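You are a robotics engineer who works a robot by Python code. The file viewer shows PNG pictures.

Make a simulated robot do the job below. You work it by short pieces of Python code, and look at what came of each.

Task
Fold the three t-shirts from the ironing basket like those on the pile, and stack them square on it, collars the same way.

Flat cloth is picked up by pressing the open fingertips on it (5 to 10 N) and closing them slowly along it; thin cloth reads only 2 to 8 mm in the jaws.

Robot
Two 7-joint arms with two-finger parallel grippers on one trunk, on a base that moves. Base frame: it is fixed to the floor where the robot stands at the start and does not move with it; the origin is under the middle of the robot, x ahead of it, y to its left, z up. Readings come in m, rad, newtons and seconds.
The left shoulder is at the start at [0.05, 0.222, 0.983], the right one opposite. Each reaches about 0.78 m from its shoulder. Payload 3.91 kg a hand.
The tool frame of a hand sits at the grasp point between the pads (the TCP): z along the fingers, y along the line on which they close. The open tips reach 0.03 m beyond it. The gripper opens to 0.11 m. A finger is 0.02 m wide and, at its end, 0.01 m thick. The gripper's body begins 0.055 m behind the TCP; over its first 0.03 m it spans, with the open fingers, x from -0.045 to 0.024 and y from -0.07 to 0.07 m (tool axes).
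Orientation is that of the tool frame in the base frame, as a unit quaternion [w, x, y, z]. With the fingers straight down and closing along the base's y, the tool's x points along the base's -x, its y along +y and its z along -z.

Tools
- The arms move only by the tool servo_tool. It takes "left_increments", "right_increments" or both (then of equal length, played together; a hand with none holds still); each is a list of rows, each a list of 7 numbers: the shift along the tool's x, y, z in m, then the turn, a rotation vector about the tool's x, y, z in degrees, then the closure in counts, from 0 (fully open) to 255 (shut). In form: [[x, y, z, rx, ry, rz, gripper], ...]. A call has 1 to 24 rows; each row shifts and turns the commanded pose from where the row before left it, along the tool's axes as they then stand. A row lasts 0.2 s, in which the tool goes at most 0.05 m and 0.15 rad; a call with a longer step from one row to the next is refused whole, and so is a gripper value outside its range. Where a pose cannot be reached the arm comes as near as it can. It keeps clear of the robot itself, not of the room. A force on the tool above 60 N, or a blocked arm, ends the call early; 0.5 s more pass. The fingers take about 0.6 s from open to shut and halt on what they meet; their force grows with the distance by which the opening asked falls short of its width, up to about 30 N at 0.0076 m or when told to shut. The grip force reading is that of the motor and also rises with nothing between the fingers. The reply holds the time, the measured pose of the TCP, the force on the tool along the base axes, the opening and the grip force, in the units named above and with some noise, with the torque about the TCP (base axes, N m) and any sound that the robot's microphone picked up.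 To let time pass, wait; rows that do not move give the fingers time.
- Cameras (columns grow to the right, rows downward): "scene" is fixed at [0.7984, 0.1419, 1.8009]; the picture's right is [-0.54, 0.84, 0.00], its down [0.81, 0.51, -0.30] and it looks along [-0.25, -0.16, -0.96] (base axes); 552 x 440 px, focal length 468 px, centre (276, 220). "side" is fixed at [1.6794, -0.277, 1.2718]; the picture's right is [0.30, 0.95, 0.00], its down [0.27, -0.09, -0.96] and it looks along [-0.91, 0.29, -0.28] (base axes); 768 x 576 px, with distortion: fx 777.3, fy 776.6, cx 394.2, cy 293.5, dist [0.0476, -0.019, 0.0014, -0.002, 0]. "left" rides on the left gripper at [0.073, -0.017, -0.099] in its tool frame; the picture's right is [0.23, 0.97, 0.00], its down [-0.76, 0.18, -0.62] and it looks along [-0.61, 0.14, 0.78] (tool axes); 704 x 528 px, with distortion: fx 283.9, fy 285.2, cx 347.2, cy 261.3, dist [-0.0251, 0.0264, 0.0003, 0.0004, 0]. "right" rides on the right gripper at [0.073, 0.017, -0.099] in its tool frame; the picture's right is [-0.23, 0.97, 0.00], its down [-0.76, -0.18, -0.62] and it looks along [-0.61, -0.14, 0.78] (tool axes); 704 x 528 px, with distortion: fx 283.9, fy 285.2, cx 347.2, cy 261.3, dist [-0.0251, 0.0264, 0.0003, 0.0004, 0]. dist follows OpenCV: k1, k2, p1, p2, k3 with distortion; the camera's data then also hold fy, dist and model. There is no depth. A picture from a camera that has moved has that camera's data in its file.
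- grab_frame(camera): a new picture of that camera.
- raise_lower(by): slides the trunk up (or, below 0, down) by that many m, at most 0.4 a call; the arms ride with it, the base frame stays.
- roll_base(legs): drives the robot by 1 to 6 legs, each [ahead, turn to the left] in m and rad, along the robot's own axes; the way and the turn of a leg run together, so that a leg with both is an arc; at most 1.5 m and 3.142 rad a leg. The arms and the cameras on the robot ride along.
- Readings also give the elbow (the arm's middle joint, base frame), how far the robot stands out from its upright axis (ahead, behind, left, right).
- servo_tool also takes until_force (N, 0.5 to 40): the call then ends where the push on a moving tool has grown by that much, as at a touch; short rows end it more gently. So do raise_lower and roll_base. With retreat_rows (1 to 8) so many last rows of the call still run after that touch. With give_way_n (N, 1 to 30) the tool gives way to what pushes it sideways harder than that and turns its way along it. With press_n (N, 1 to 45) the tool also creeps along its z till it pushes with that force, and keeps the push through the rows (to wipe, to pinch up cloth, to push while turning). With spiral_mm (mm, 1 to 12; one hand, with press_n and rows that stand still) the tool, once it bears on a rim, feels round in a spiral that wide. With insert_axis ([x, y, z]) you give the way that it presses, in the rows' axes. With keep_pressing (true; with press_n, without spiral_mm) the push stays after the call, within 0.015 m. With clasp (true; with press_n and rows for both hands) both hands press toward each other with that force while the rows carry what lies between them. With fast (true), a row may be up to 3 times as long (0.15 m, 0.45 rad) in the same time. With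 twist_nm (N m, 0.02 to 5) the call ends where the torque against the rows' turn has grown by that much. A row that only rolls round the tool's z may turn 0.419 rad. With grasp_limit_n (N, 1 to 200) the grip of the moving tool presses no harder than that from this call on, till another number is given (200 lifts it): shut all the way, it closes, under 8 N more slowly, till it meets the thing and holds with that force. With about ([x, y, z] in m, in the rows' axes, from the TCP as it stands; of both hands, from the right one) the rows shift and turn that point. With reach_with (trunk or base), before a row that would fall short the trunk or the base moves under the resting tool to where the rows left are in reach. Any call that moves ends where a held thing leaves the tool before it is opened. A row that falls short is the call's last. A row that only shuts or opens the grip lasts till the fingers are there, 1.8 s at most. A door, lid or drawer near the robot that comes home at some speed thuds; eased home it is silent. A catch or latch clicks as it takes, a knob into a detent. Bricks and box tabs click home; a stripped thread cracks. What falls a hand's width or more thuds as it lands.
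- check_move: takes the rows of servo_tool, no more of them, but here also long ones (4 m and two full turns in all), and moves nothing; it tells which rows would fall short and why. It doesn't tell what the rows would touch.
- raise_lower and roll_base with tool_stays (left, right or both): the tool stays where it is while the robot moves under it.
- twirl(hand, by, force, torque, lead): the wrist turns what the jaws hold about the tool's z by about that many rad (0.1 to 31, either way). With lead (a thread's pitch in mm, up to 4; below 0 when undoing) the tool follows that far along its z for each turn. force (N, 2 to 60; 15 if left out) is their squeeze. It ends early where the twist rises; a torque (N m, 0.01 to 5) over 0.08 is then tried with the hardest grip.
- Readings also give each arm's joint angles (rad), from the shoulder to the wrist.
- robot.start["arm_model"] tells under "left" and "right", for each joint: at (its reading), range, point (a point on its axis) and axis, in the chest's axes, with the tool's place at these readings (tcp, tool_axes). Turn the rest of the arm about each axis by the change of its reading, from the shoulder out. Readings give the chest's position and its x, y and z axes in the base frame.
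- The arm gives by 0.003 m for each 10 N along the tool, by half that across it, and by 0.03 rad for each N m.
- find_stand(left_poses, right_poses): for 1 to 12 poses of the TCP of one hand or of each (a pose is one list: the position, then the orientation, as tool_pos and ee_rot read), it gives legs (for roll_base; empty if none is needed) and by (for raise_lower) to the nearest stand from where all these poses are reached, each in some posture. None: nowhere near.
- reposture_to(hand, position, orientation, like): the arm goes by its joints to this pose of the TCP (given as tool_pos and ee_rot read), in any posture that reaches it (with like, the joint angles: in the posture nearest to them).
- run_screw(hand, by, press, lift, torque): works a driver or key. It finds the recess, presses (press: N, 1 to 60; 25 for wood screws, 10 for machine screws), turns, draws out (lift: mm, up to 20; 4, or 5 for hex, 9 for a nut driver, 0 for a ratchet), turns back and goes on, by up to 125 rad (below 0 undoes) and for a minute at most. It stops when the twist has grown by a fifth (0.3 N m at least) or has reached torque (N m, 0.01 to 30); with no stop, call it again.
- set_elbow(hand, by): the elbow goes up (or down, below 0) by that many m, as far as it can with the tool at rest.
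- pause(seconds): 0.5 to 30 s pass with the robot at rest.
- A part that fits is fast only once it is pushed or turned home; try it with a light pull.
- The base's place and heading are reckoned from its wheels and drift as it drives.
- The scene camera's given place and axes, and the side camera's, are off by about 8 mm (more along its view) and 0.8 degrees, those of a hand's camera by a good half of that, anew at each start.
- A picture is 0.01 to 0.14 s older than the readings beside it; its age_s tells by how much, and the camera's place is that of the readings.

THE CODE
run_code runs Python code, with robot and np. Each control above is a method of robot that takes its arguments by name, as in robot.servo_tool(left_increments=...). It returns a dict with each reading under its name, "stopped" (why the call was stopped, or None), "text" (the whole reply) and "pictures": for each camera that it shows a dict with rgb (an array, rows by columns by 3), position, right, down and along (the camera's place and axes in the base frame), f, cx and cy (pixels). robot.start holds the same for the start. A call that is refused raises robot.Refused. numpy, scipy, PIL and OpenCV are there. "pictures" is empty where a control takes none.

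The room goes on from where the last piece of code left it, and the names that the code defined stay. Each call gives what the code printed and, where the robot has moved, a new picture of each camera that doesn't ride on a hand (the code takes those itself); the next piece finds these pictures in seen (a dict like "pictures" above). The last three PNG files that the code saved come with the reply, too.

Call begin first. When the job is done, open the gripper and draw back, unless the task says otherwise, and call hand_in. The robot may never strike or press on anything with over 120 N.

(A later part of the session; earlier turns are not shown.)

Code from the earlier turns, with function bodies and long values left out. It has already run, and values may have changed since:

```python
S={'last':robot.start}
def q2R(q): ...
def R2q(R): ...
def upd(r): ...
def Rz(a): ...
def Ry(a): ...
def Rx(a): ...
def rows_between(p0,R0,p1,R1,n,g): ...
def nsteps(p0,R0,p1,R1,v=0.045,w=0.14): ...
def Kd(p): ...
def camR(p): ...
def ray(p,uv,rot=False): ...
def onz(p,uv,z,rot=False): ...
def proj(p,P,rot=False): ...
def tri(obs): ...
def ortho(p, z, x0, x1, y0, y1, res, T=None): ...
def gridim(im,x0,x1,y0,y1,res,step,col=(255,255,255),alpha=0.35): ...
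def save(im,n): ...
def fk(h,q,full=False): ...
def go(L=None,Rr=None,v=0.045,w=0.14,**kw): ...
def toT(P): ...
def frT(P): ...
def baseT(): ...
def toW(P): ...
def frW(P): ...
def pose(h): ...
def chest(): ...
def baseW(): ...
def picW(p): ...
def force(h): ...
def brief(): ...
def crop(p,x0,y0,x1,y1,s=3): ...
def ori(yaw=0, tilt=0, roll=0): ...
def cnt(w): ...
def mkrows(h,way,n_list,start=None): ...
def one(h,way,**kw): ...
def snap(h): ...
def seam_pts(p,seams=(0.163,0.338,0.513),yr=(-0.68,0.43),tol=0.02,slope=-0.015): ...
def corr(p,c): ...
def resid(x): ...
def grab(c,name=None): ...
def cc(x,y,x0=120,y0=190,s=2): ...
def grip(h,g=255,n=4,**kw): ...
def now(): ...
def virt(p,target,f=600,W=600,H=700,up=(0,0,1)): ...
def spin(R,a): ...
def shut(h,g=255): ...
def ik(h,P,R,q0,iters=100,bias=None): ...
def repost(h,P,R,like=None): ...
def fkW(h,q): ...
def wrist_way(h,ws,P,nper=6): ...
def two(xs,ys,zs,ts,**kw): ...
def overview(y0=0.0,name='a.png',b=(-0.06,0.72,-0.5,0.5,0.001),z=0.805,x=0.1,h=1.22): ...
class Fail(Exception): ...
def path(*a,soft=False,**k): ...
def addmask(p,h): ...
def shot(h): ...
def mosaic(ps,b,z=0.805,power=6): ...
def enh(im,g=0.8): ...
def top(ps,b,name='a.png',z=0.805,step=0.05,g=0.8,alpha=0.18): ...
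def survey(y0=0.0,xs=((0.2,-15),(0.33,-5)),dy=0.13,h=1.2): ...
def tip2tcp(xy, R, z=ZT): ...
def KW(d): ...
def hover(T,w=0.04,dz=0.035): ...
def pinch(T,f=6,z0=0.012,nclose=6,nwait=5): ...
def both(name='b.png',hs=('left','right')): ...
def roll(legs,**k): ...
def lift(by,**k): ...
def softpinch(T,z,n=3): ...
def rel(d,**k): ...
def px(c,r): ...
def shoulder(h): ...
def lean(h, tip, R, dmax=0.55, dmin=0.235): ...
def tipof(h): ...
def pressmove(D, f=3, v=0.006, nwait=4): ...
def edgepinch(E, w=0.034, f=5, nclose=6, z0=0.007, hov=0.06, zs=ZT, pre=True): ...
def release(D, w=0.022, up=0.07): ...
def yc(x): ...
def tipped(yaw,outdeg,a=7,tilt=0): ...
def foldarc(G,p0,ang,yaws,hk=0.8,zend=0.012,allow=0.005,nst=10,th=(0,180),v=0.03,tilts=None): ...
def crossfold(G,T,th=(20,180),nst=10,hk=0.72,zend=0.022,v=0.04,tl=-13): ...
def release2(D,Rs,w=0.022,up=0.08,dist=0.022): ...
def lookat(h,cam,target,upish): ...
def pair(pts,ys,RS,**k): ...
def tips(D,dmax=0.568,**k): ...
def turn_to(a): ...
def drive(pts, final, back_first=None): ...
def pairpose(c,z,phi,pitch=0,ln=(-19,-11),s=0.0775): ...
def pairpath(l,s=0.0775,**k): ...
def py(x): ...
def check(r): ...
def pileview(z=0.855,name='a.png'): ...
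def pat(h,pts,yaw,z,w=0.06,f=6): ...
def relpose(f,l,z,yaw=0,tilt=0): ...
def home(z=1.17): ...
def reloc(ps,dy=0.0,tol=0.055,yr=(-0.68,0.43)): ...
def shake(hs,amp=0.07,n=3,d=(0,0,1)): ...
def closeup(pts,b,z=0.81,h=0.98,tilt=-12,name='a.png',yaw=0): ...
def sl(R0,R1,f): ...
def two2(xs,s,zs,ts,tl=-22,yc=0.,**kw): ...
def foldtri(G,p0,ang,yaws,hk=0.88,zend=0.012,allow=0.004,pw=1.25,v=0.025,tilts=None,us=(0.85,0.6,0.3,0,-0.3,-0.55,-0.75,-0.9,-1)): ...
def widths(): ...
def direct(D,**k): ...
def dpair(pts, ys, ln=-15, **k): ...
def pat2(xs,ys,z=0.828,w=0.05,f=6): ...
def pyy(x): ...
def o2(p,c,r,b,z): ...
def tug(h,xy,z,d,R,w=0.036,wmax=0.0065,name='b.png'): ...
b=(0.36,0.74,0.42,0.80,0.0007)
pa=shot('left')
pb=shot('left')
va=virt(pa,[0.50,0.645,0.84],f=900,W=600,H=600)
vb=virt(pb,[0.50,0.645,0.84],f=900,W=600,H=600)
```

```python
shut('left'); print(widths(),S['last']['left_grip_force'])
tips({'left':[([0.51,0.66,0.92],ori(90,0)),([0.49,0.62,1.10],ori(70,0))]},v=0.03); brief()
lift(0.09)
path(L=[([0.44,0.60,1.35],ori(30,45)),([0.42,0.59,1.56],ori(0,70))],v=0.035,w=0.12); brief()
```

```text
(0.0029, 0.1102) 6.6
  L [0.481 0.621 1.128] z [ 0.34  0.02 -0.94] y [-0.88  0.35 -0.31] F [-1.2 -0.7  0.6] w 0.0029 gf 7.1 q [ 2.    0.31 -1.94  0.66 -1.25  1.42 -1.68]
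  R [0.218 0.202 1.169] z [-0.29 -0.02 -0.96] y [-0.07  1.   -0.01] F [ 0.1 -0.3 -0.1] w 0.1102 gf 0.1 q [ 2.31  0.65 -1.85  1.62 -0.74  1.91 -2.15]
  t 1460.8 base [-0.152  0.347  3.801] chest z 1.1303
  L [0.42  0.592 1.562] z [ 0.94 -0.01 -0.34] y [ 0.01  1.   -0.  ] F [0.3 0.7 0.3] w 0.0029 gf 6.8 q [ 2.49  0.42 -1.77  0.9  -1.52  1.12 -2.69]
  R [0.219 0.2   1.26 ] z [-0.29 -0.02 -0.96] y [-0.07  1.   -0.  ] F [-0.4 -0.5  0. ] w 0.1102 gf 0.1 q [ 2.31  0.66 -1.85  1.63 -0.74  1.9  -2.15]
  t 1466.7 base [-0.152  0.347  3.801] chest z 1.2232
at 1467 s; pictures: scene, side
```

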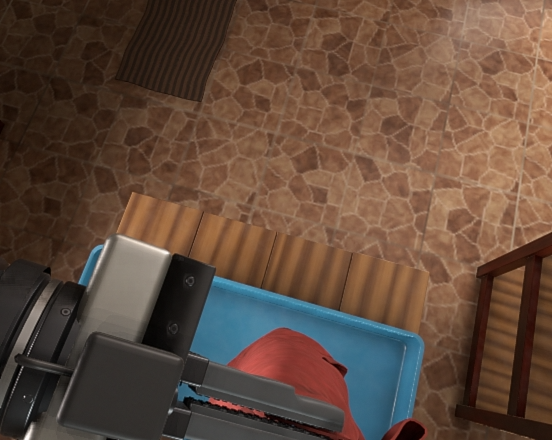

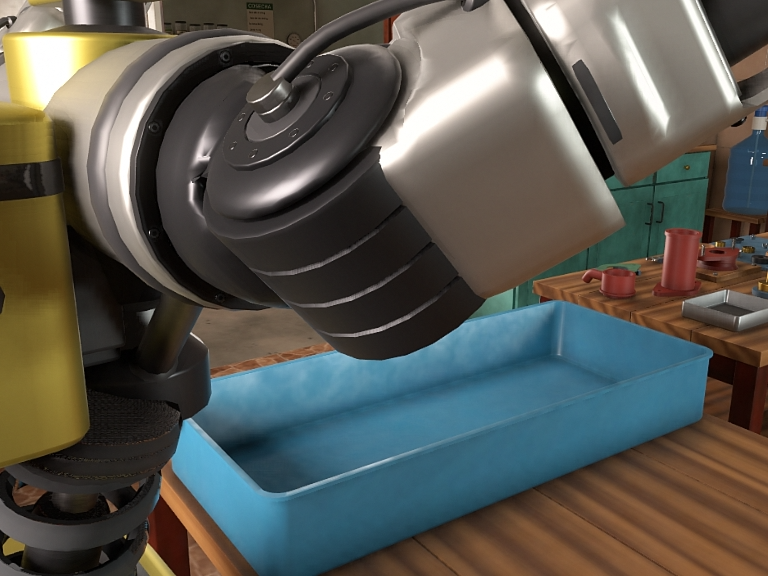

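```python
path(L=[([0.40,0.45,1.58],ori(-5,70))],Rr=[([0.17,0.12,1.40],ori(20,40))],v=0.025,w=0.1)
print(path(Rr=[([0.15,0.14,1.45],spin(ori(45,85),90)),([0.15,0.16,1.45],spin(ori(45,85),179))],dry=True))
brief()
```

```text
every row is in reach
None
  L [0.4   0.448 1.579] z [ 0.94 -0.08 -0.34] y [ 0.08  1.   -0.  ] F [-0.3  0.2 -1.1] w 0.0029 gf 6.6 q [ 2.54  0.14 -1.74  0.78 -1.48  1.16 -2.57]
  R [0.17  0.12  1.399] z [ 0.6   0.23 -0.76] y [-0.35  0.94  0.  ] F [0.8 0.4 0.5] w 0.1102 gf 0.1 q [ 2.68  1.14 -1.51  1.97 -1.1   1.76 -2.44]
  t 1473.3 base [-0.152  0.347  3.801] chest z 1.2212
at 1474 s; pictures: scene, side
```

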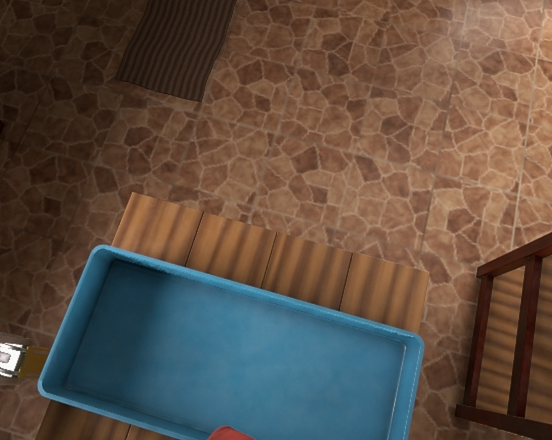

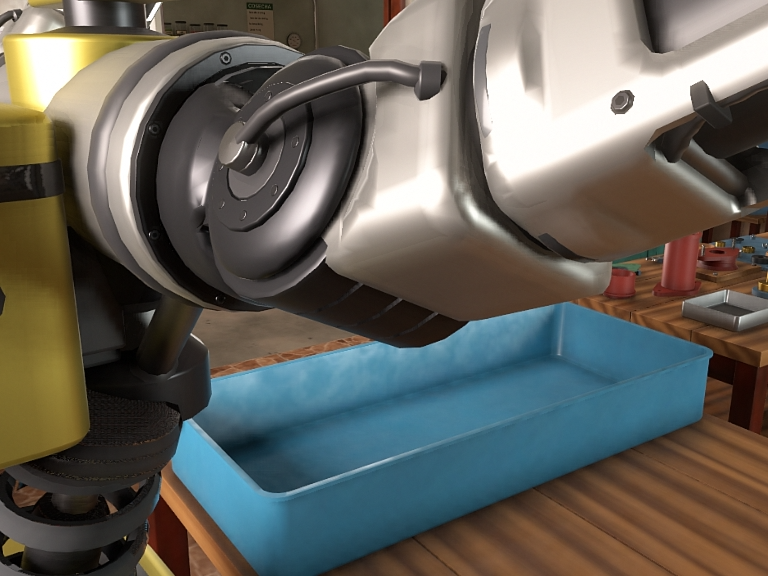

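```python
path(Rr=[([0.15,0.14,1.45],spin(ori(45,85),90)),([0.15,0.16,1.45],spin(ori(45,85),179))],w=0.145); upd(robot.pause(seconds=0.5)); brief()
p=grab('right'); tp=tipof('left')
va=virt(p,tp+[0,0,-0.3],f=520,W=600,H=800); save(enh(va['rgb'],0.7),'a.png')
```

```text
L [0.401 0.45  1.579] z [ 0.94 -0.08 -0.34] y [ 0.08  1.   -0.  ] F [ 0.3 -0.  -0.3] w 0.0029 gf 6.3 q [ 2.54  0.14 -1.74  0.78 -1.48  1.16 -2.57]
  R [0.149 0.162 1.452] z [ 0.71  0.7  -0.08] y [ 0.7  -0.71  0.02] F [ 1.  -0.5 -1.2] w 0.1102 gf 0.1 q [ 2.51  1.48 -1.31  2.26 -1.17  0.95  0.45]
  t 1483.1 base [-0.152  0.347  3.801] chest z 1.2212
at 1483 s; pictures: scene, side, a.png
```

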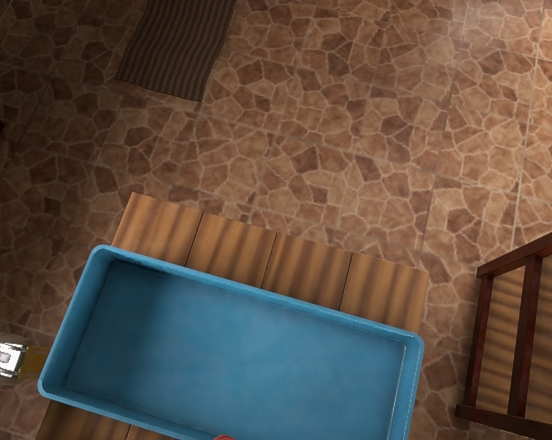

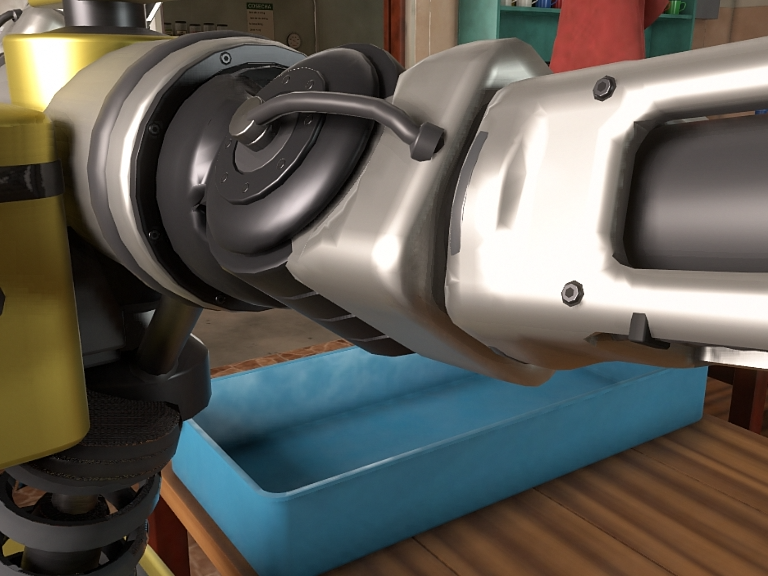

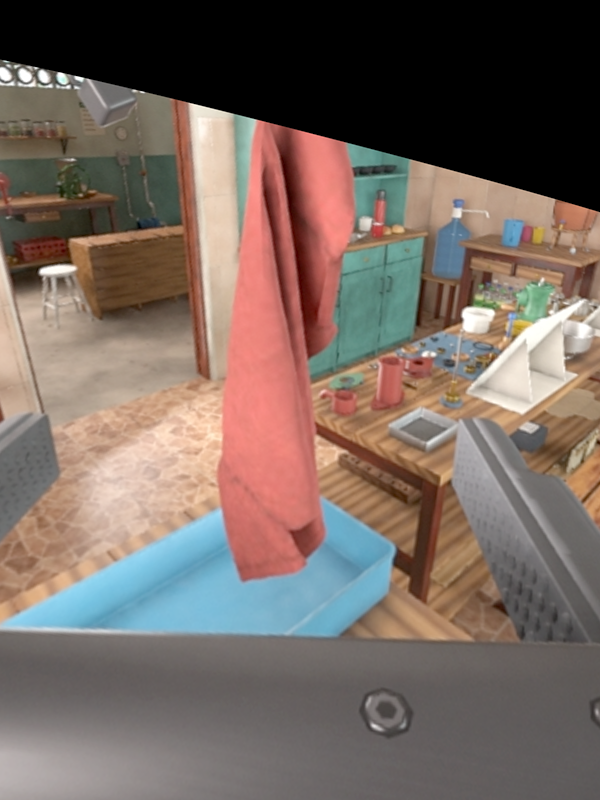

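```python
print(S['last']['stands out'])
drive([(-0.37,0.0)],0,back_first=0.2); roll([[0.14,0]]); print(baseW(),widths())
path(L=[([0.33,0.06,1.56],ori(-5,70))],Rr=[([0.12,-0.18,1.56],spin(ori(45,90),179))],v=0.03); upd(robot.pause(seconds=1.0))
p=grab('right'); tp=tipof('left'); va=virt(p,tp+[0,0,-0.2],f=520,W=500,H=800)
path(Rr=[([0.30,-0.26,1.55],spin(ori(75,90),179))],v=0.035); upd(robot.pause(seconds=0.5))
p=grab('right'); vb=virt(p,tp+[0,0,-0.2],f=520,W=500,H=800)
save(enh(np.hstack([va['rgb'],vb['rgb']]),0.9),'a.png'); brief()
```

```text
[0.596, 0.293, 0.312, 0.58]
base [-0.375  0.003 -0.153]
[-0.231 -0.    -0.21 ] (0.0029, 0.1102)
  L [0.33  0.06  1.559] z [ 0.94 -0.09 -0.34] y [ 0.09  1.   -0.  ] F [-0.7  0.2 -1.1] w 0.0029 gf 6.4 q [ 2.55  0.16 -1.79  0.92 -1.54  1.16 -2.41]
  R [ 0.298 -0.258  1.55 ] z [0.25 0.97 0.  ] y [ 0.97 -0.25  0.02] F [-0.5  0.3  0.6] w 0.1102 gf 0.1 q [ 2.17  0.49 -1.16  0.23 -0.54  1.65 -0.92]
  t 1503.9 base [-0.23 -0.   -0.21] chest z 1.2204
at 1504 s; pictures: scene, side, a.png
```

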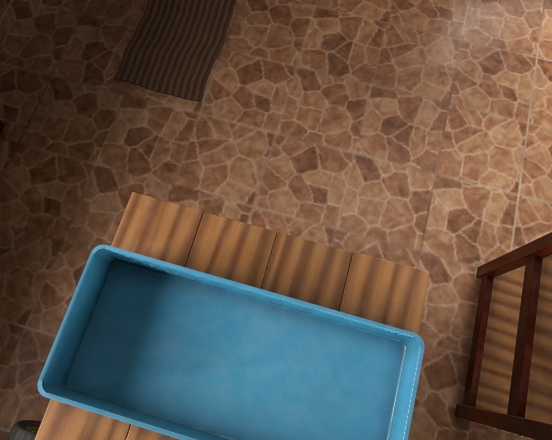

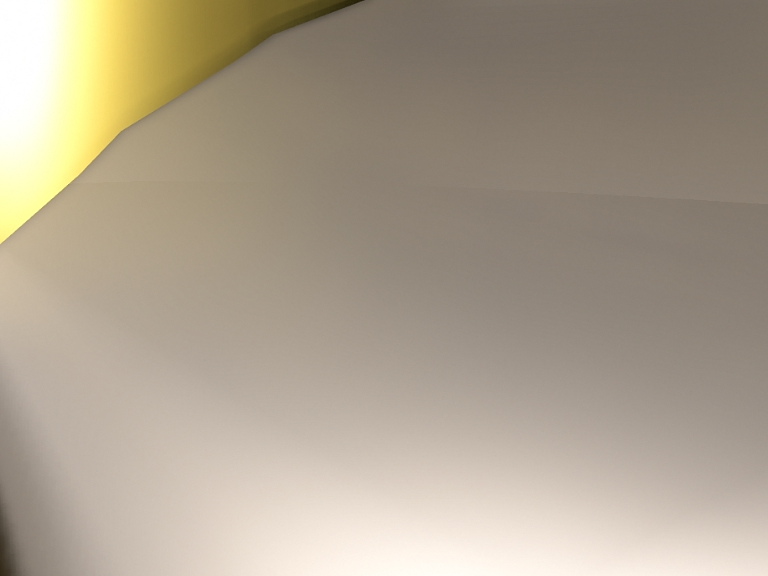

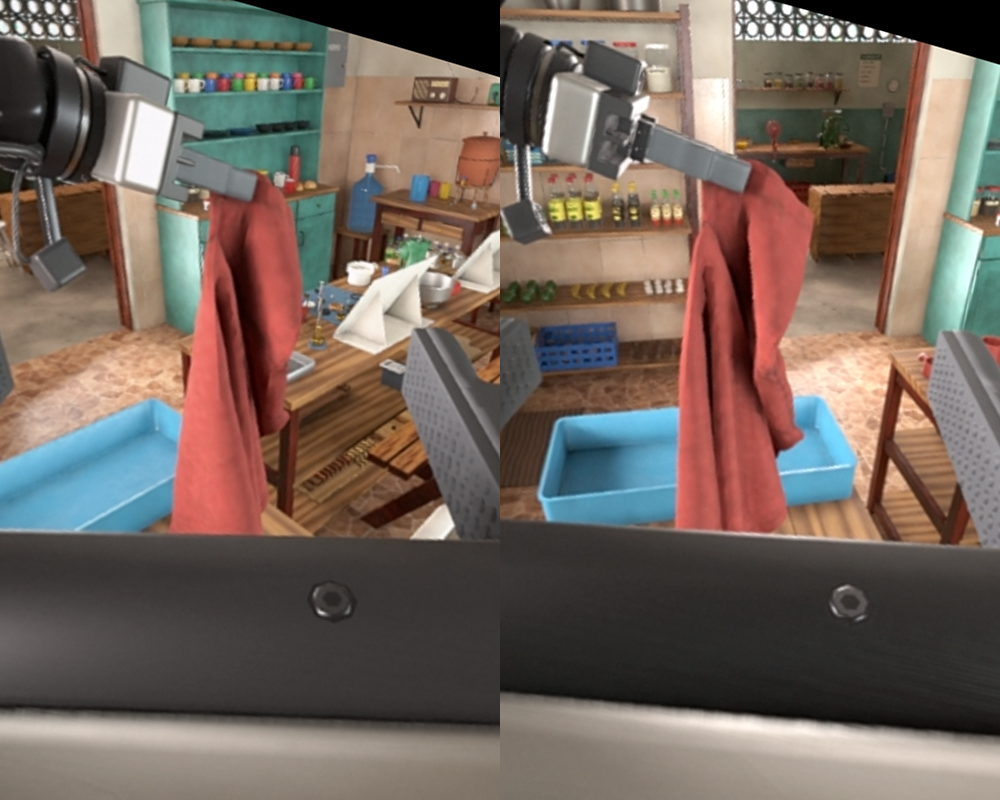

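```python
vs=[]
path(Rr=[([0.14,-0.15,1.46],spin(ori(45,92),179))],v=0.035)
tp=np.array([0.33,0.06,1.52])
for yw,t in ((-5,60),(-50,55),(-95,45),(40,50)):
    R=ori(yw,t)
    if yw==40: path(L=[(tp-ori(-30,50)[:,2]*0.03,ori(-30,50))],w=0.12)
    path(L=[(tp-R[:,2]*0.03,R)],w=0.1,soft=True); upd(robot.pause(seconds=1.2))
    p=grab('right'); vs.append(virt(p,tp+[0,0,-0.15],f=520,W=340,H=620))
save(enh(np.hstack([v['rgb'] for v in vs]),0.9),'a.png'); brief()
```

```text
!! left hand out of reach, approached as far as the arm can: row 6 (row 6: joint 7 at its end (1 is at the shoulder); short by 0.002 m and 0.087 rad)
  !! left hand out of reach, approached as far as the arm can: row 1 (row 1: joint 7 at its end (1 is at the shoulder); short by 0.002 m and 0.087 rad)
  !! left hand out of reach, approached as far as the arm can: row 9 (row 9: the arm is stretched; short by 0.002 m and 0.087 rad)
  L [0.311 0.058 1.536] z [ 0.77  0.15 -0.62] y [-0.2   0.98 -0.02] F [ 0.1 -0.  -0.1] w 0.0029 gf 6.5 q [ 2.45 -0.28 -1.34  0.12 -1.95  1.64 -2.61]
  R [ 0.142 -0.151  1.46 ] z [0.71 0.71 0.03] y [ 0.71 -0.71  0.02] F [-0.8 -0.7  0.8] w 0.1102 gf 0.0 q [ 2.32  1.27 -1.42  2.18 -1.47  0.6   0.54]
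  t 1521.2 base [-0.23 -0.   -0.21] chest z 1.2218
at 1521 s; pictures: scene, side, a.png
```

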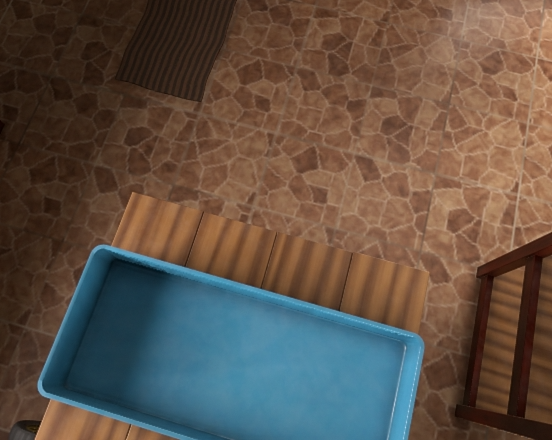

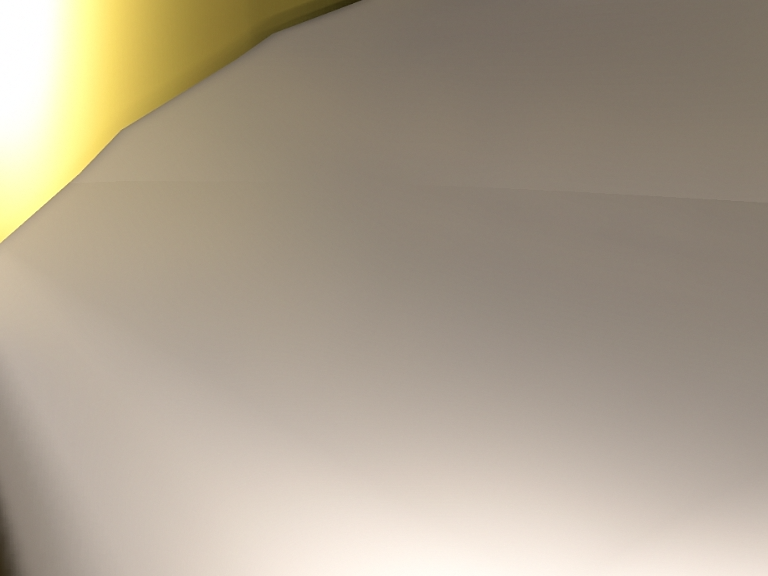

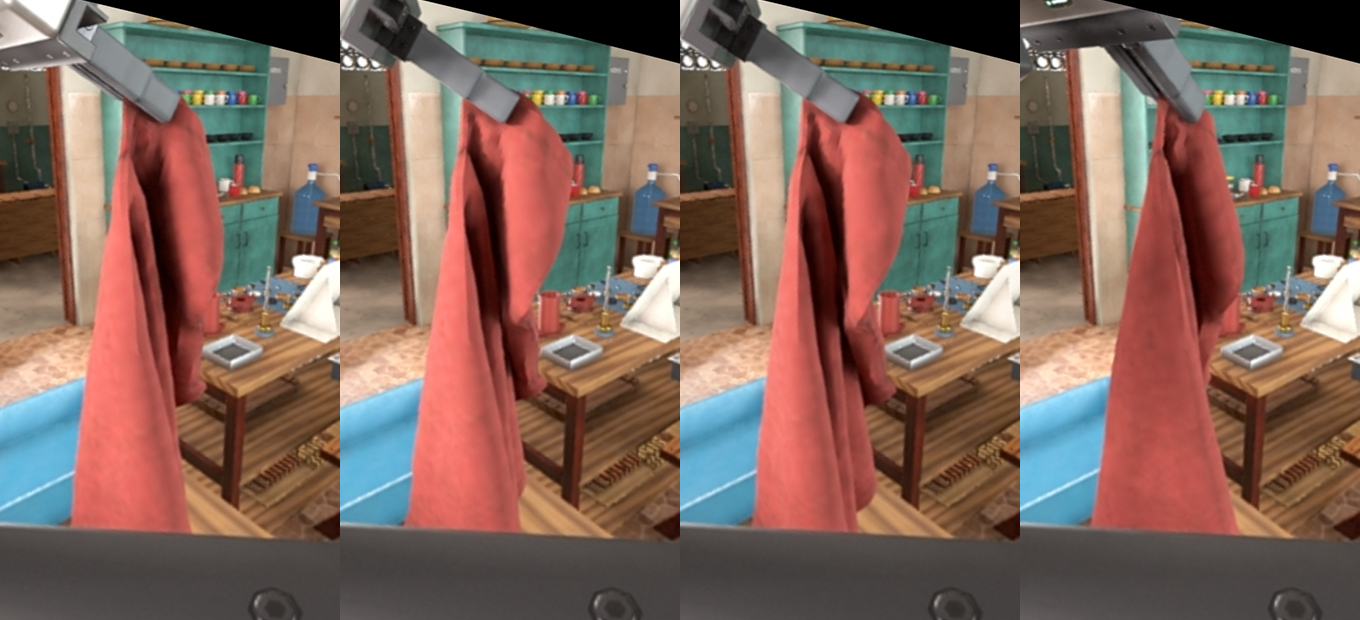

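```python
path(Rr=[([0.10,-0.22,1.33],spin(ori(70,88),179))],v=0.035)
tp=np.array([0.20,0.07,1.43])
def lto(yw,t=0,tp=tp,**k):
    R=Ry(-t)@ori(yw); return path(L=[(tp-R[:,2]*0.03,R)],**k)
lto(0,25,v=0.025,w=0.1)
vs=[]
for yw in (0,70,140,210):
    if yw: lto(yw-35,25,w=0.12)
    lto(yw,25,w=0.12); upd(robot.pause(seconds=1.2))
    p=grab('right'); vs.append(virt(p,tp+[0,0,-0.2],f=520,W=340,H=700))
save(enh(np.hstack([v['rgb'] for v in vs]),0.9),'a.png'); brief()
```

```text
L [0.188 0.07  1.46 ] z [ 0.43 -0.01 -0.9 ] y [ 0.45 -0.87  0.22] F [ 0.4 -0.9 -0.2] w 0.0029 gf 6.3 q [ 2.78  0.17 -2.06  1.08 -0.76  1.69  1.29]
  R [ 0.099 -0.221  1.331] z [ 0.35  0.94 -0.03] y [ 0.94 -0.35  0.02] F [-0.1  1.7  0.1] w 0.1102 gf 0.1 q [ 1.96  1.7  -1.48  2.2  -0.26  0.79 -0.94]
  t 1545.2 base [-0.23 -0.   -0.21] chest z 1.2216
at 1546 s; pictures: scene, side, a.png
```

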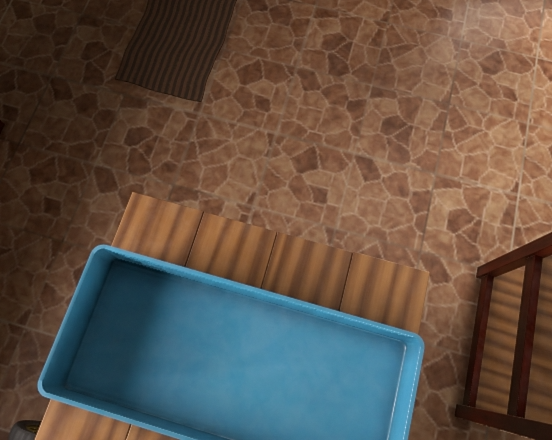

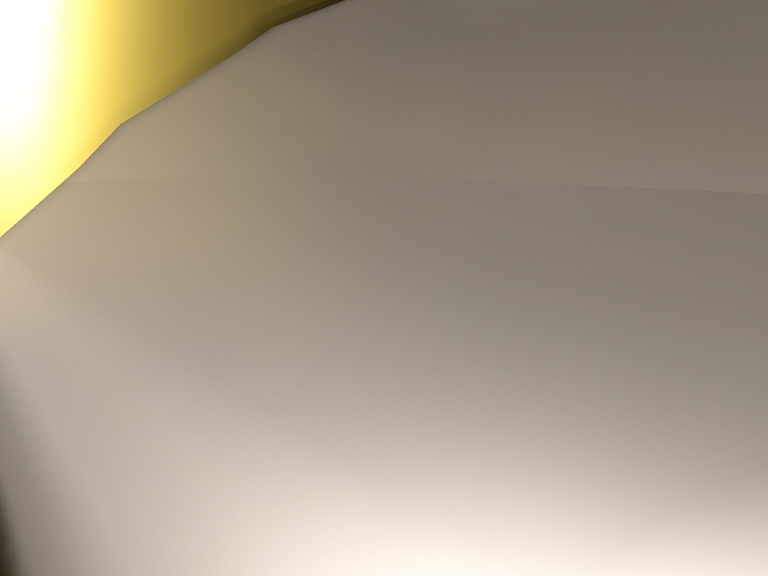

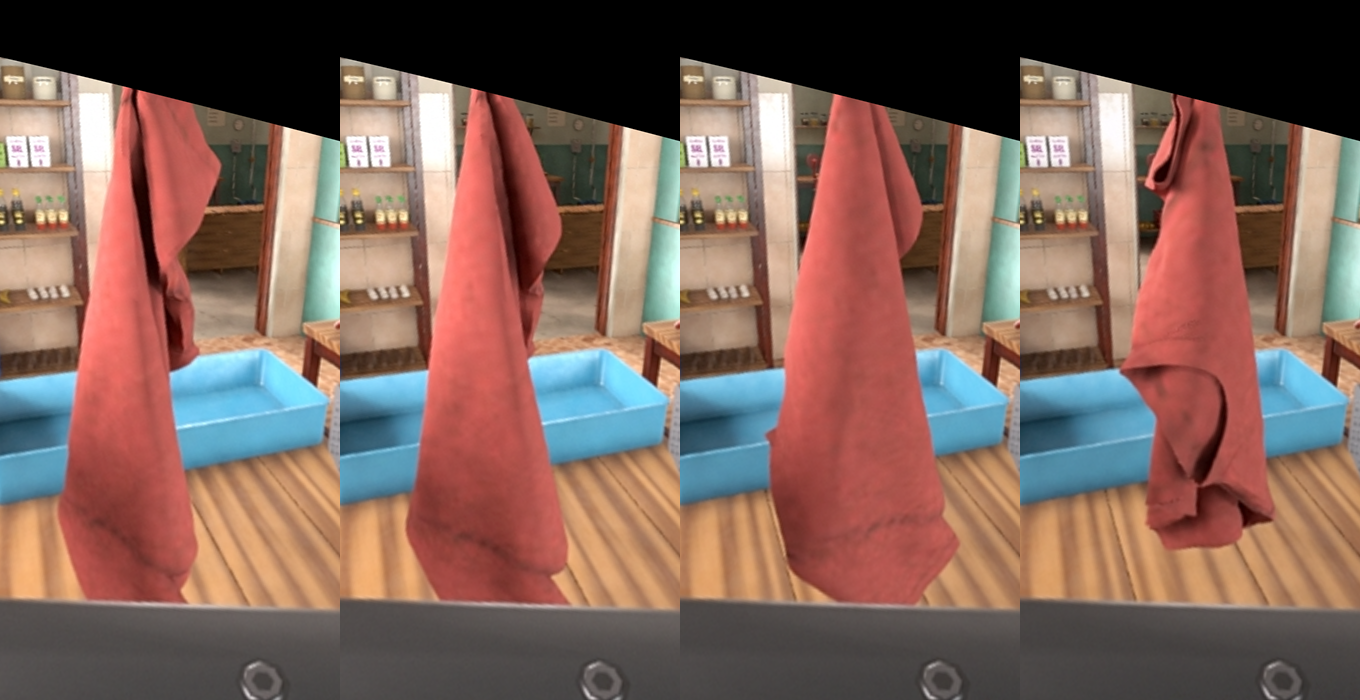

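```python
tp=np.array([0.24,0.05,1.47])
lto(225,32,tp=tp,v=0.02,w=0.08); upd(robot.pause(seconds=1.0))
path(Rr=[([0.11,-0.16,1.23],spin(ori(60,88),179))],v=0.035); upd(robot.pause(seconds=0.5))
p=grab('right'); va=virt(p,tp+[-0.01,0,-0.3],f=600,W=500,H=700)
lto(260,32,tp=tp,w=0.08); upd(robot.pause(seconds=1.2))
p=grab('right'); vb=virt(p,tp+[-0.01,0,-0.3],f=600,W=500,H=700)
save(enh(np.hstack([va['rgb'],vb['rgb']]),0.8),'a.png'); brief()
```

```text
L [0.225 0.05  1.495] z [ 0.53 -0.   -0.85] y [ 0.83 -0.18  0.52] F [ 0.7 -0.4 -0.6] w 0.0031 gf 6.7 q [ 2.73  0.   -2.12  0.77 -0.79  1.68  2.03]
  R [ 0.111 -0.161  1.229] z [ 0.49  0.87 -0.04] y [ 0.87 -0.49  0.02] F [-0.1  0.2 -0.5] w 0.1102 gf 0.0 q [ 1.77  1.69 -1.69  2.5  -0.34  0.27 -1.2 ]
  t 1556.8 base [-0.23 -0.   -0.21] chest z 1.2217
at 1557 s; pictures: scene, side, a.png
```

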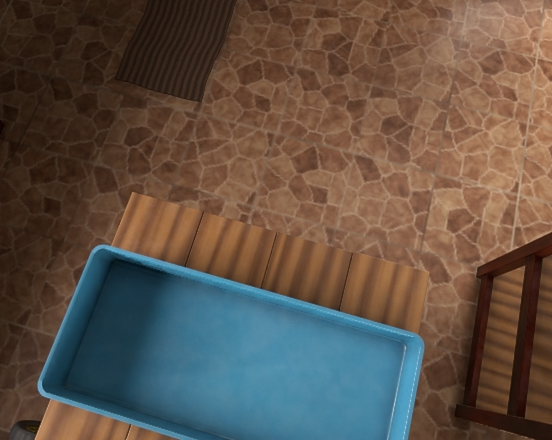

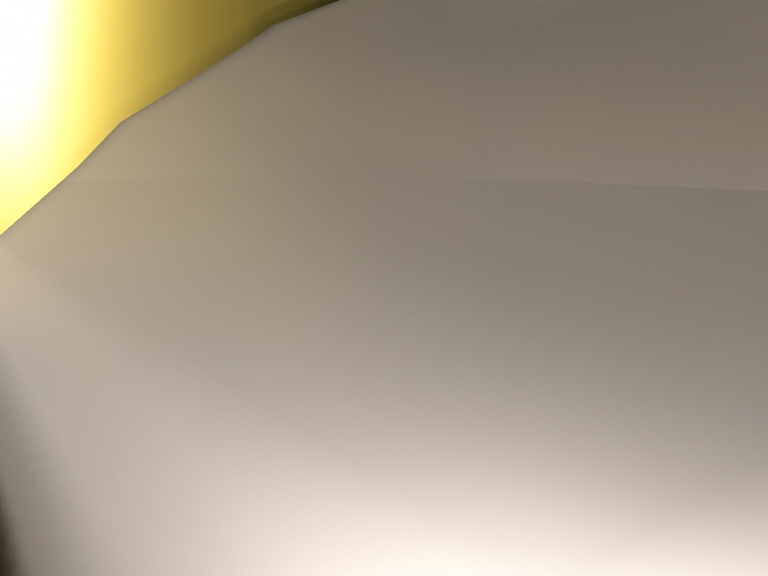

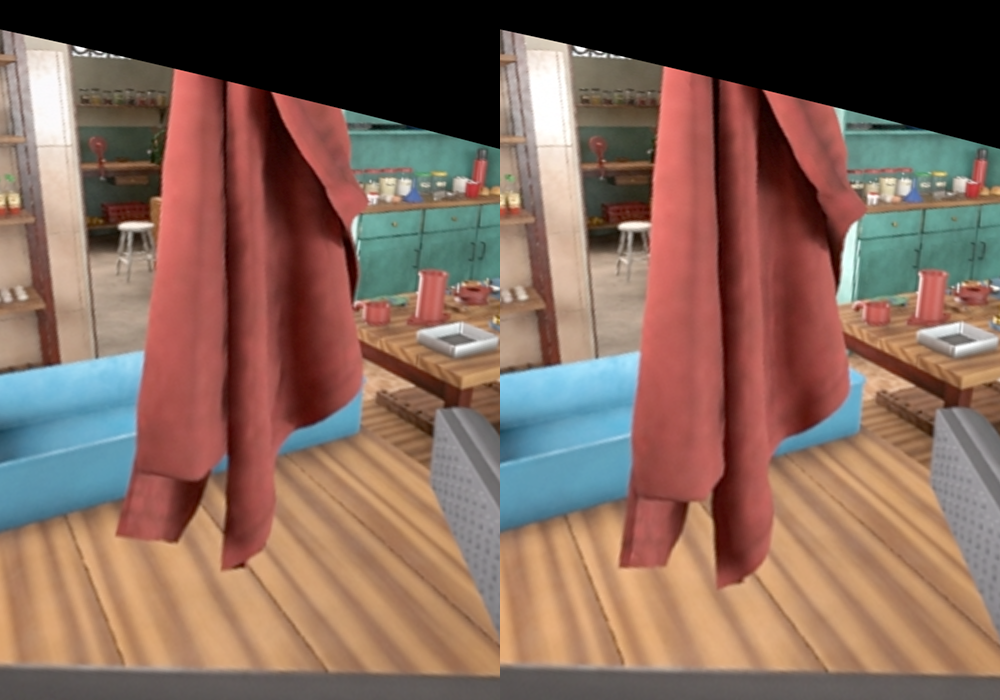

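```python
vs=[]
for yw in (215,170):
    lto(yw,32,tp=tp,w=0.06); upd(robot.pause(seconds=2.0))
    p=grab('right'); vs.append(virt(p,tp+[-0.01,0,-0.3],f=600,W=420,H=700))
upd(robot.pause(seconds=1.5)); p=grab('right'); vs.append(virt(p,tp+[-0.01,0,-0.3],f=600,W=420,H=700))
save(enh(np.hstack([v['rgb'] for v in vs]),0.8),'a.png'); brief()
```

```text
L [0.223 0.051 1.496] z [ 0.53 -0.   -0.85] y [-0.14 -0.99 -0.09] F [-0.  -0.9 -1.4] w 0.0031 gf 6.7 q [ 2.66  0.04 -1.9   0.76 -0.99  1.75  0.52]
  R [ 0.111 -0.161  1.229] z [ 0.49  0.87 -0.04] y [ 0.87 -0.49  0.02] F [-1.  -0.4 -0.4] w 0.1102 gf 0.1 q [ 1.77  1.69 -1.69  2.5  -0.34  0.27 -1.2 ]
  t 1569.3 base [-0.23 -0.   -0.21] chest z 1.2217
at 1569 s; pictures: scene, side, a.png
```

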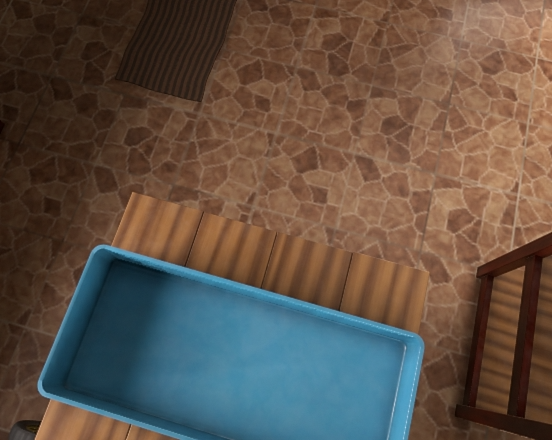

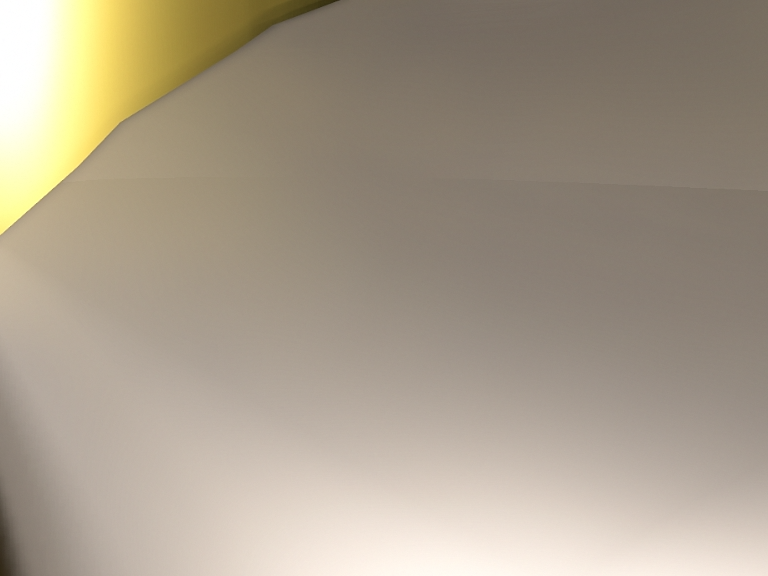

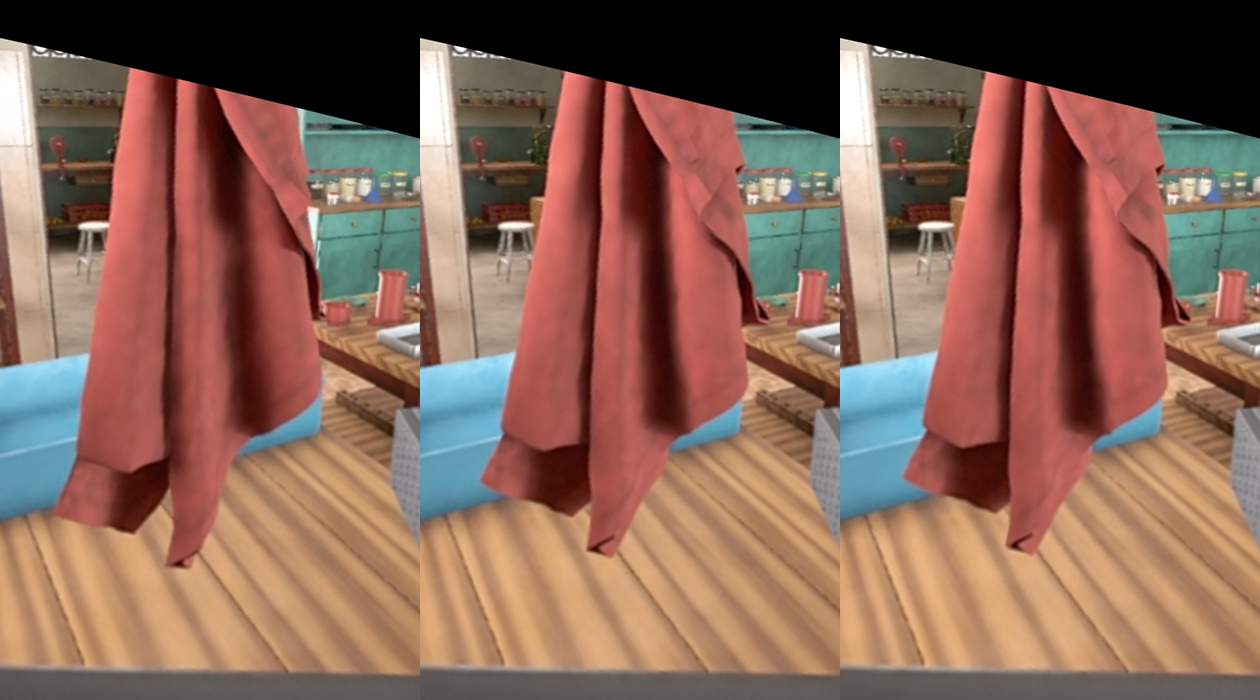

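```python
vs=[]
for yw in (135,105):
    lto(yw,32,tp=tp,w=0.06); upd(robot.pause(seconds=2.0))
    p=grab('right'); vs.append(virt(p,tp+[-0.01,0,-0.3],f=600,W=500,H=700))
save(enh(np.hstack([v['rgb'] for v in vs]),0.8),'a.png'); brief()
```

```text
L [0.223 0.049 1.494] z [ 0.53 -0.   -0.85] y [-0.82 -0.26 -0.51] F [ 0.1  0.3 -0.4] w 0.0029 gf 6.6 q [ 2.62  0.04 -1.82  0.76 -1.07  1.78 -0.6 ]
  R [ 0.111 -0.161  1.229] z [ 0.49  0.87 -0.04] y [ 0.87 -0.49  0.02] F [-0.2  0.3  0. ] w 0.1102 gf 0.0 q [ 1.77  1.69 -1.69  2.5  -0.34  0.27 -1.2 ]
  t 1578.8 base [-0.23 -0.   -0.21] chest z 1.2216
at 1579 s; pictures: scene, side, a.png
```

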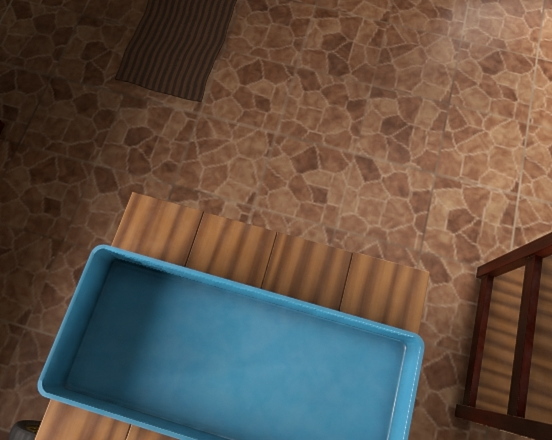

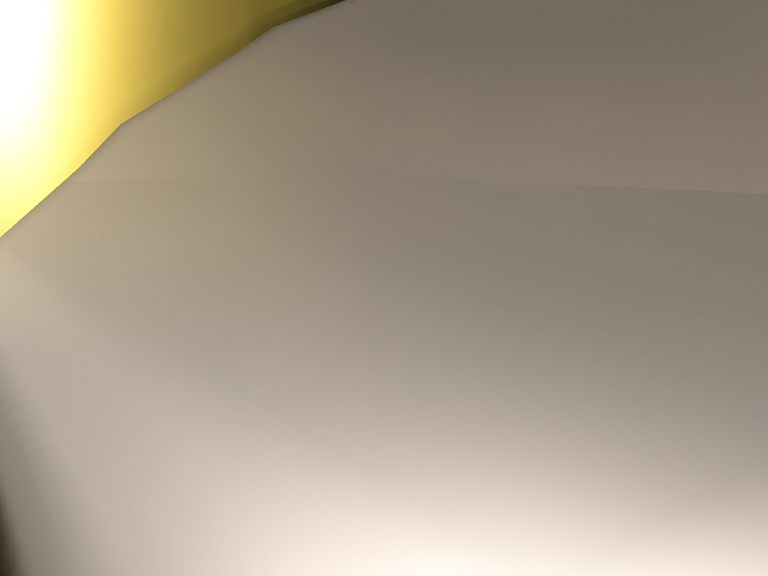

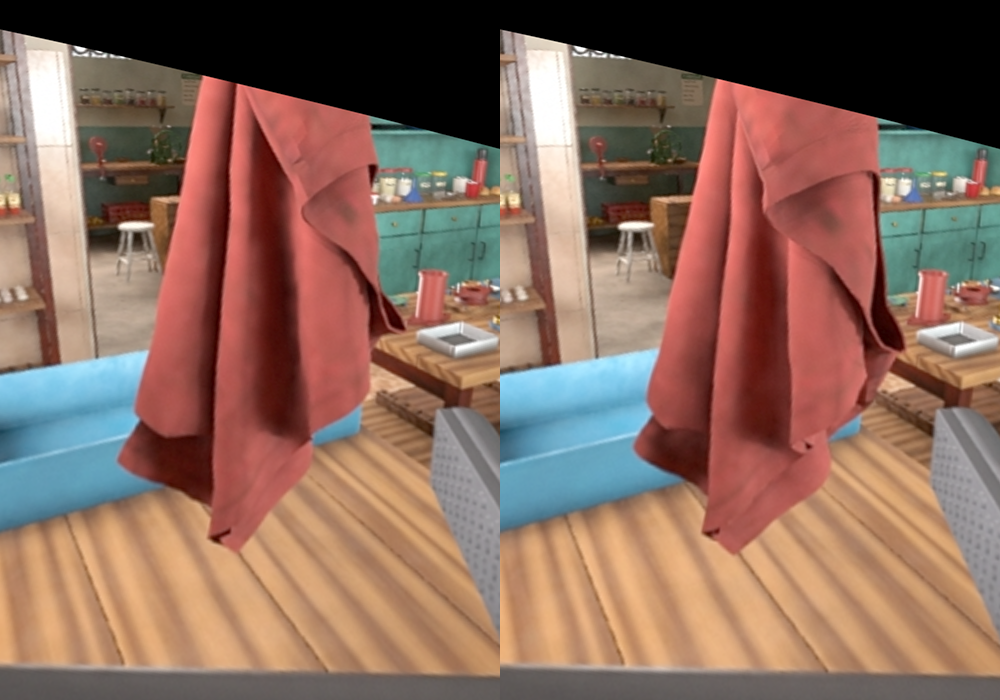

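```python
lto(70,32,tp=tp,w=0.06); upd(robot.pause(seconds=2.5))
tg=np.array([0.25,-0.01,1.14])
p=grab('right'); va=virt(p,tg,f=700,W=500,H=600)
path(Rr=[([0.24,-0.23,1.19],spin(ori(85,88),179))],v=0.03,w=0.1); upd(robot.pause(seconds=0.5))
p=grab('right'); vb=virt(p,tg,f=700,W=500,H=600)
save(enh(np.hstack([va['rgb'],vb['rgb']]),0.8),'a.png'); brief()
```

```text
L [0.225 0.05  1.496] z [ 0.53  0.   -0.85] y [-0.8   0.34 -0.5 ] F [ 0.2 -0.2 -1.2] w 0.0029 gf 7.2 q [ 2.61  0.05 -1.78  0.76 -1.11  1.8  -1.2 ]
  R [ 0.241 -0.228  1.19 ] z [ 0.09  1.   -0.03] y [ 1.   -0.08  0.02] F [-0.  -0.1 -0.6] w 0.1102 gf 0.1 q [ 1.75  1.18 -1.9   1.52  0.12  1.16 -1.75]
  t 1587.5 base [-0.23 -0.   -0.21] chest z 1.2223
at 1588 s; pictures: scene, side, a.png
```

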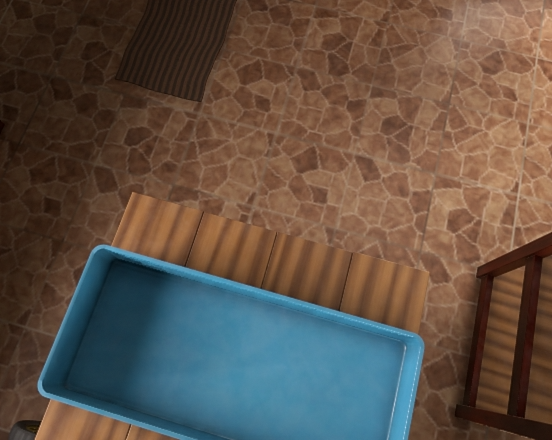

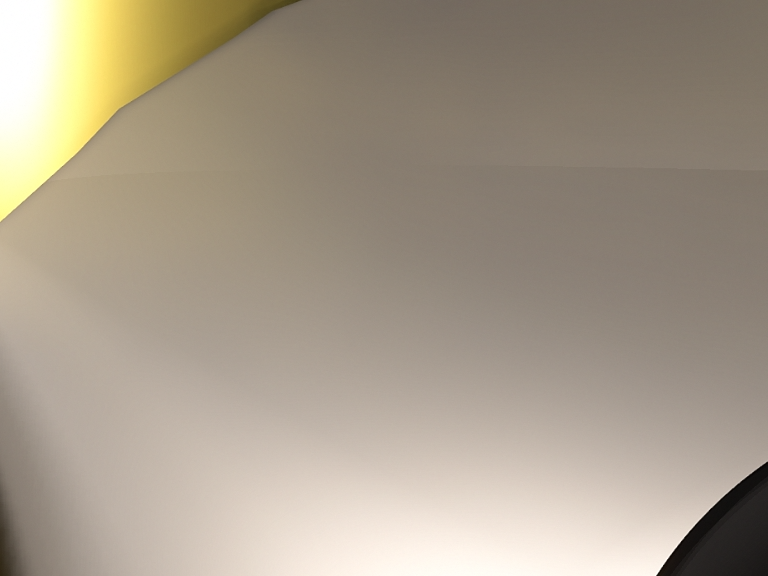

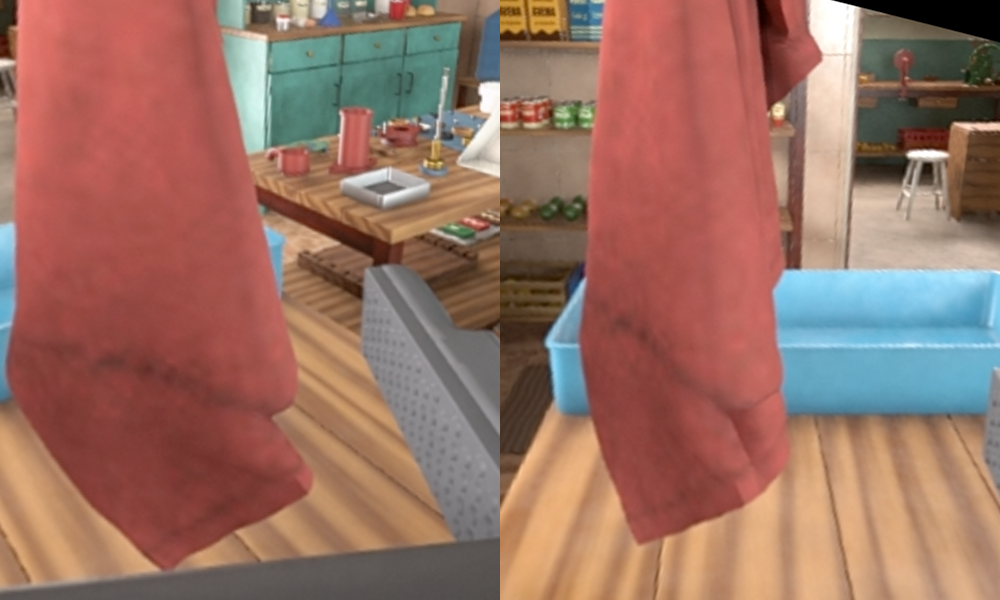

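```python
path(Rr=[([0.13,-0.19,1.20],spin(ori(65,88),179))],v=0.03,w=0.1)
vs=[]
for yw in (120,155):
    lto(yw,32,tp=tp,w=0.06); upd(robot.pause(seconds=2.0))
    p=grab('right'); vs.append(virt(p,tp+[-0.01,0,-0.32],f=650,W=500,H=650))
save(enh(np.hstack([v['rgb'] for v in vs]),0.8),'a.png'); brief()
```

```text
L [0.225 0.05  1.497] z [ 0.53 -0.   -0.85] y [-0.36 -0.91 -0.22] F [ 0.8  0.2 -0.5] w 0.0029 gf 6.5 q [ 2.65  0.04 -1.88  0.76 -1.02  1.76  0.26]
  R [ 0.129 -0.189  1.2  ] z [ 0.42  0.9  -0.03] y [ 0.91 -0.42  0.02] F [-0.4  0.6  0.2] w 0.1102 gf 0.2 q [ 1.79  1.68 -1.85  2.32 -0.08  0.49 -1.58]
  t 1599.8 base [-0.23 -0.   -0.21] chest z 1.2223
at 1600 s; pictures: scene, side, a.png
```

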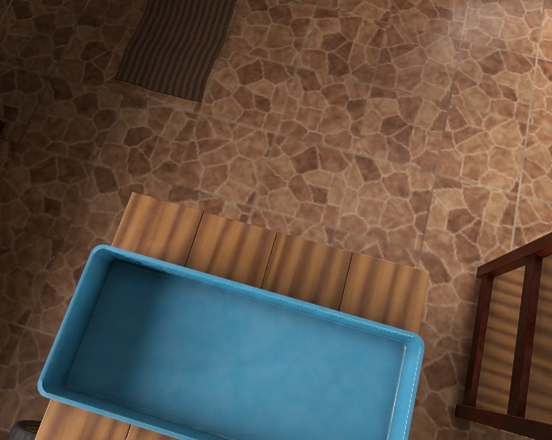

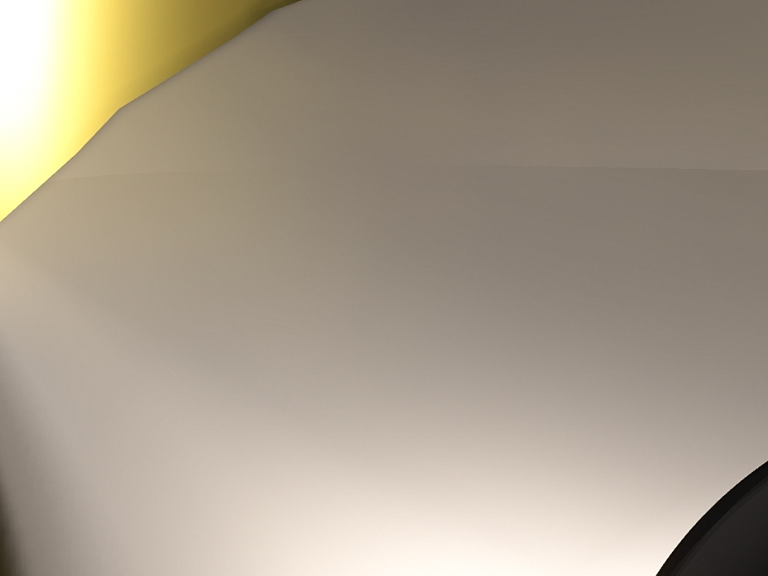

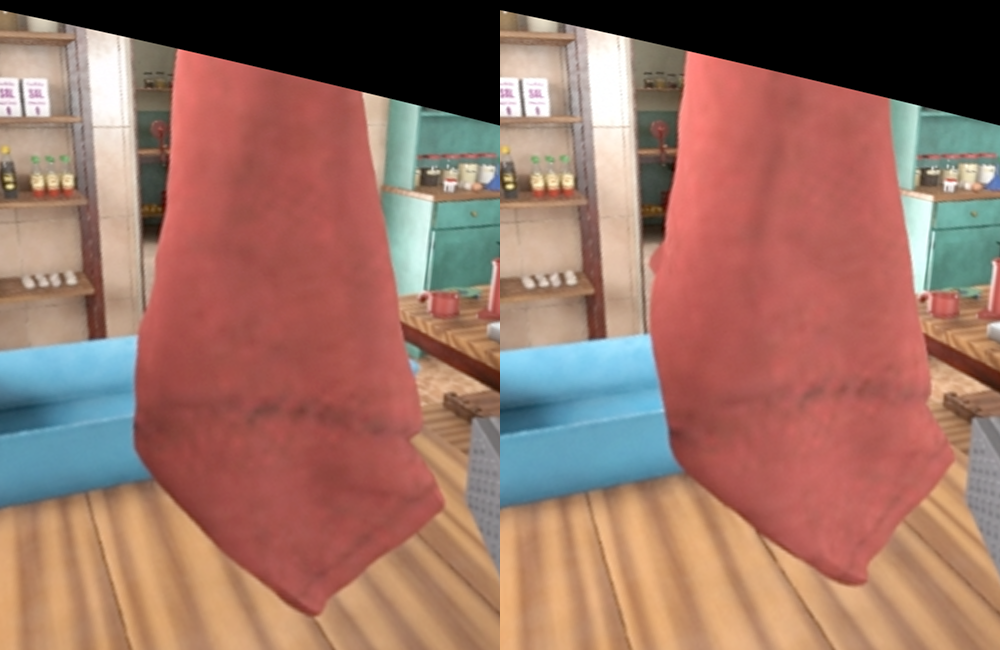

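```python
lto(180,32,tp=tp,w=0.04); upd(robot.pause(seconds=2.5))
tg=tp+[-0.03,0,-0.33]
p=grab('right'); va=virt(p,tg,f=650,W=500,H=650)
path(Rr=[([0.07,-0.10,1.20],spin(ori(45,75),179))],v=0.025,w=0.08,soft=True); upd(robot.pause(seconds=0.5))
p=grab('right'); vb=virt(p,tg,f=650,W=500,H=650)
save(enh(np.hstack([va['rgb'],vb['rgb']]),0.8),'a.png'); brief()
```

```text
!! right hand out of reach, approached as far as the arm can: row 3 (row 3: joint 4 at its end (1 is at the shoulder); short by 0.02 m and 0.07 rad)
  L [0.224 0.051 1.495] z [ 0.53 -0.01 -0.85] y [-0. -1.  0.] F [ 0.8 -1.3 -1.5] w 0.0029 gf 7.1 q [ 2.67  0.04 -1.95  0.77 -0.95  1.73  0.68]
  R [ 0.112 -0.163  1.2  ] z [ 0.52  0.85 -0.12] y [ 0.85 -0.52  0.01] F [-0.1  0.7  0.6] w 0.1102 gf 0.1 q [ 1.63  1.7  -1.63  2.51 -0.53  0.25 -1.06]
  t 1606.7 base [-0.23 -0.   -0.21] chest z 1.2215
at 1607 s; pictures: scene, side, a.png
```

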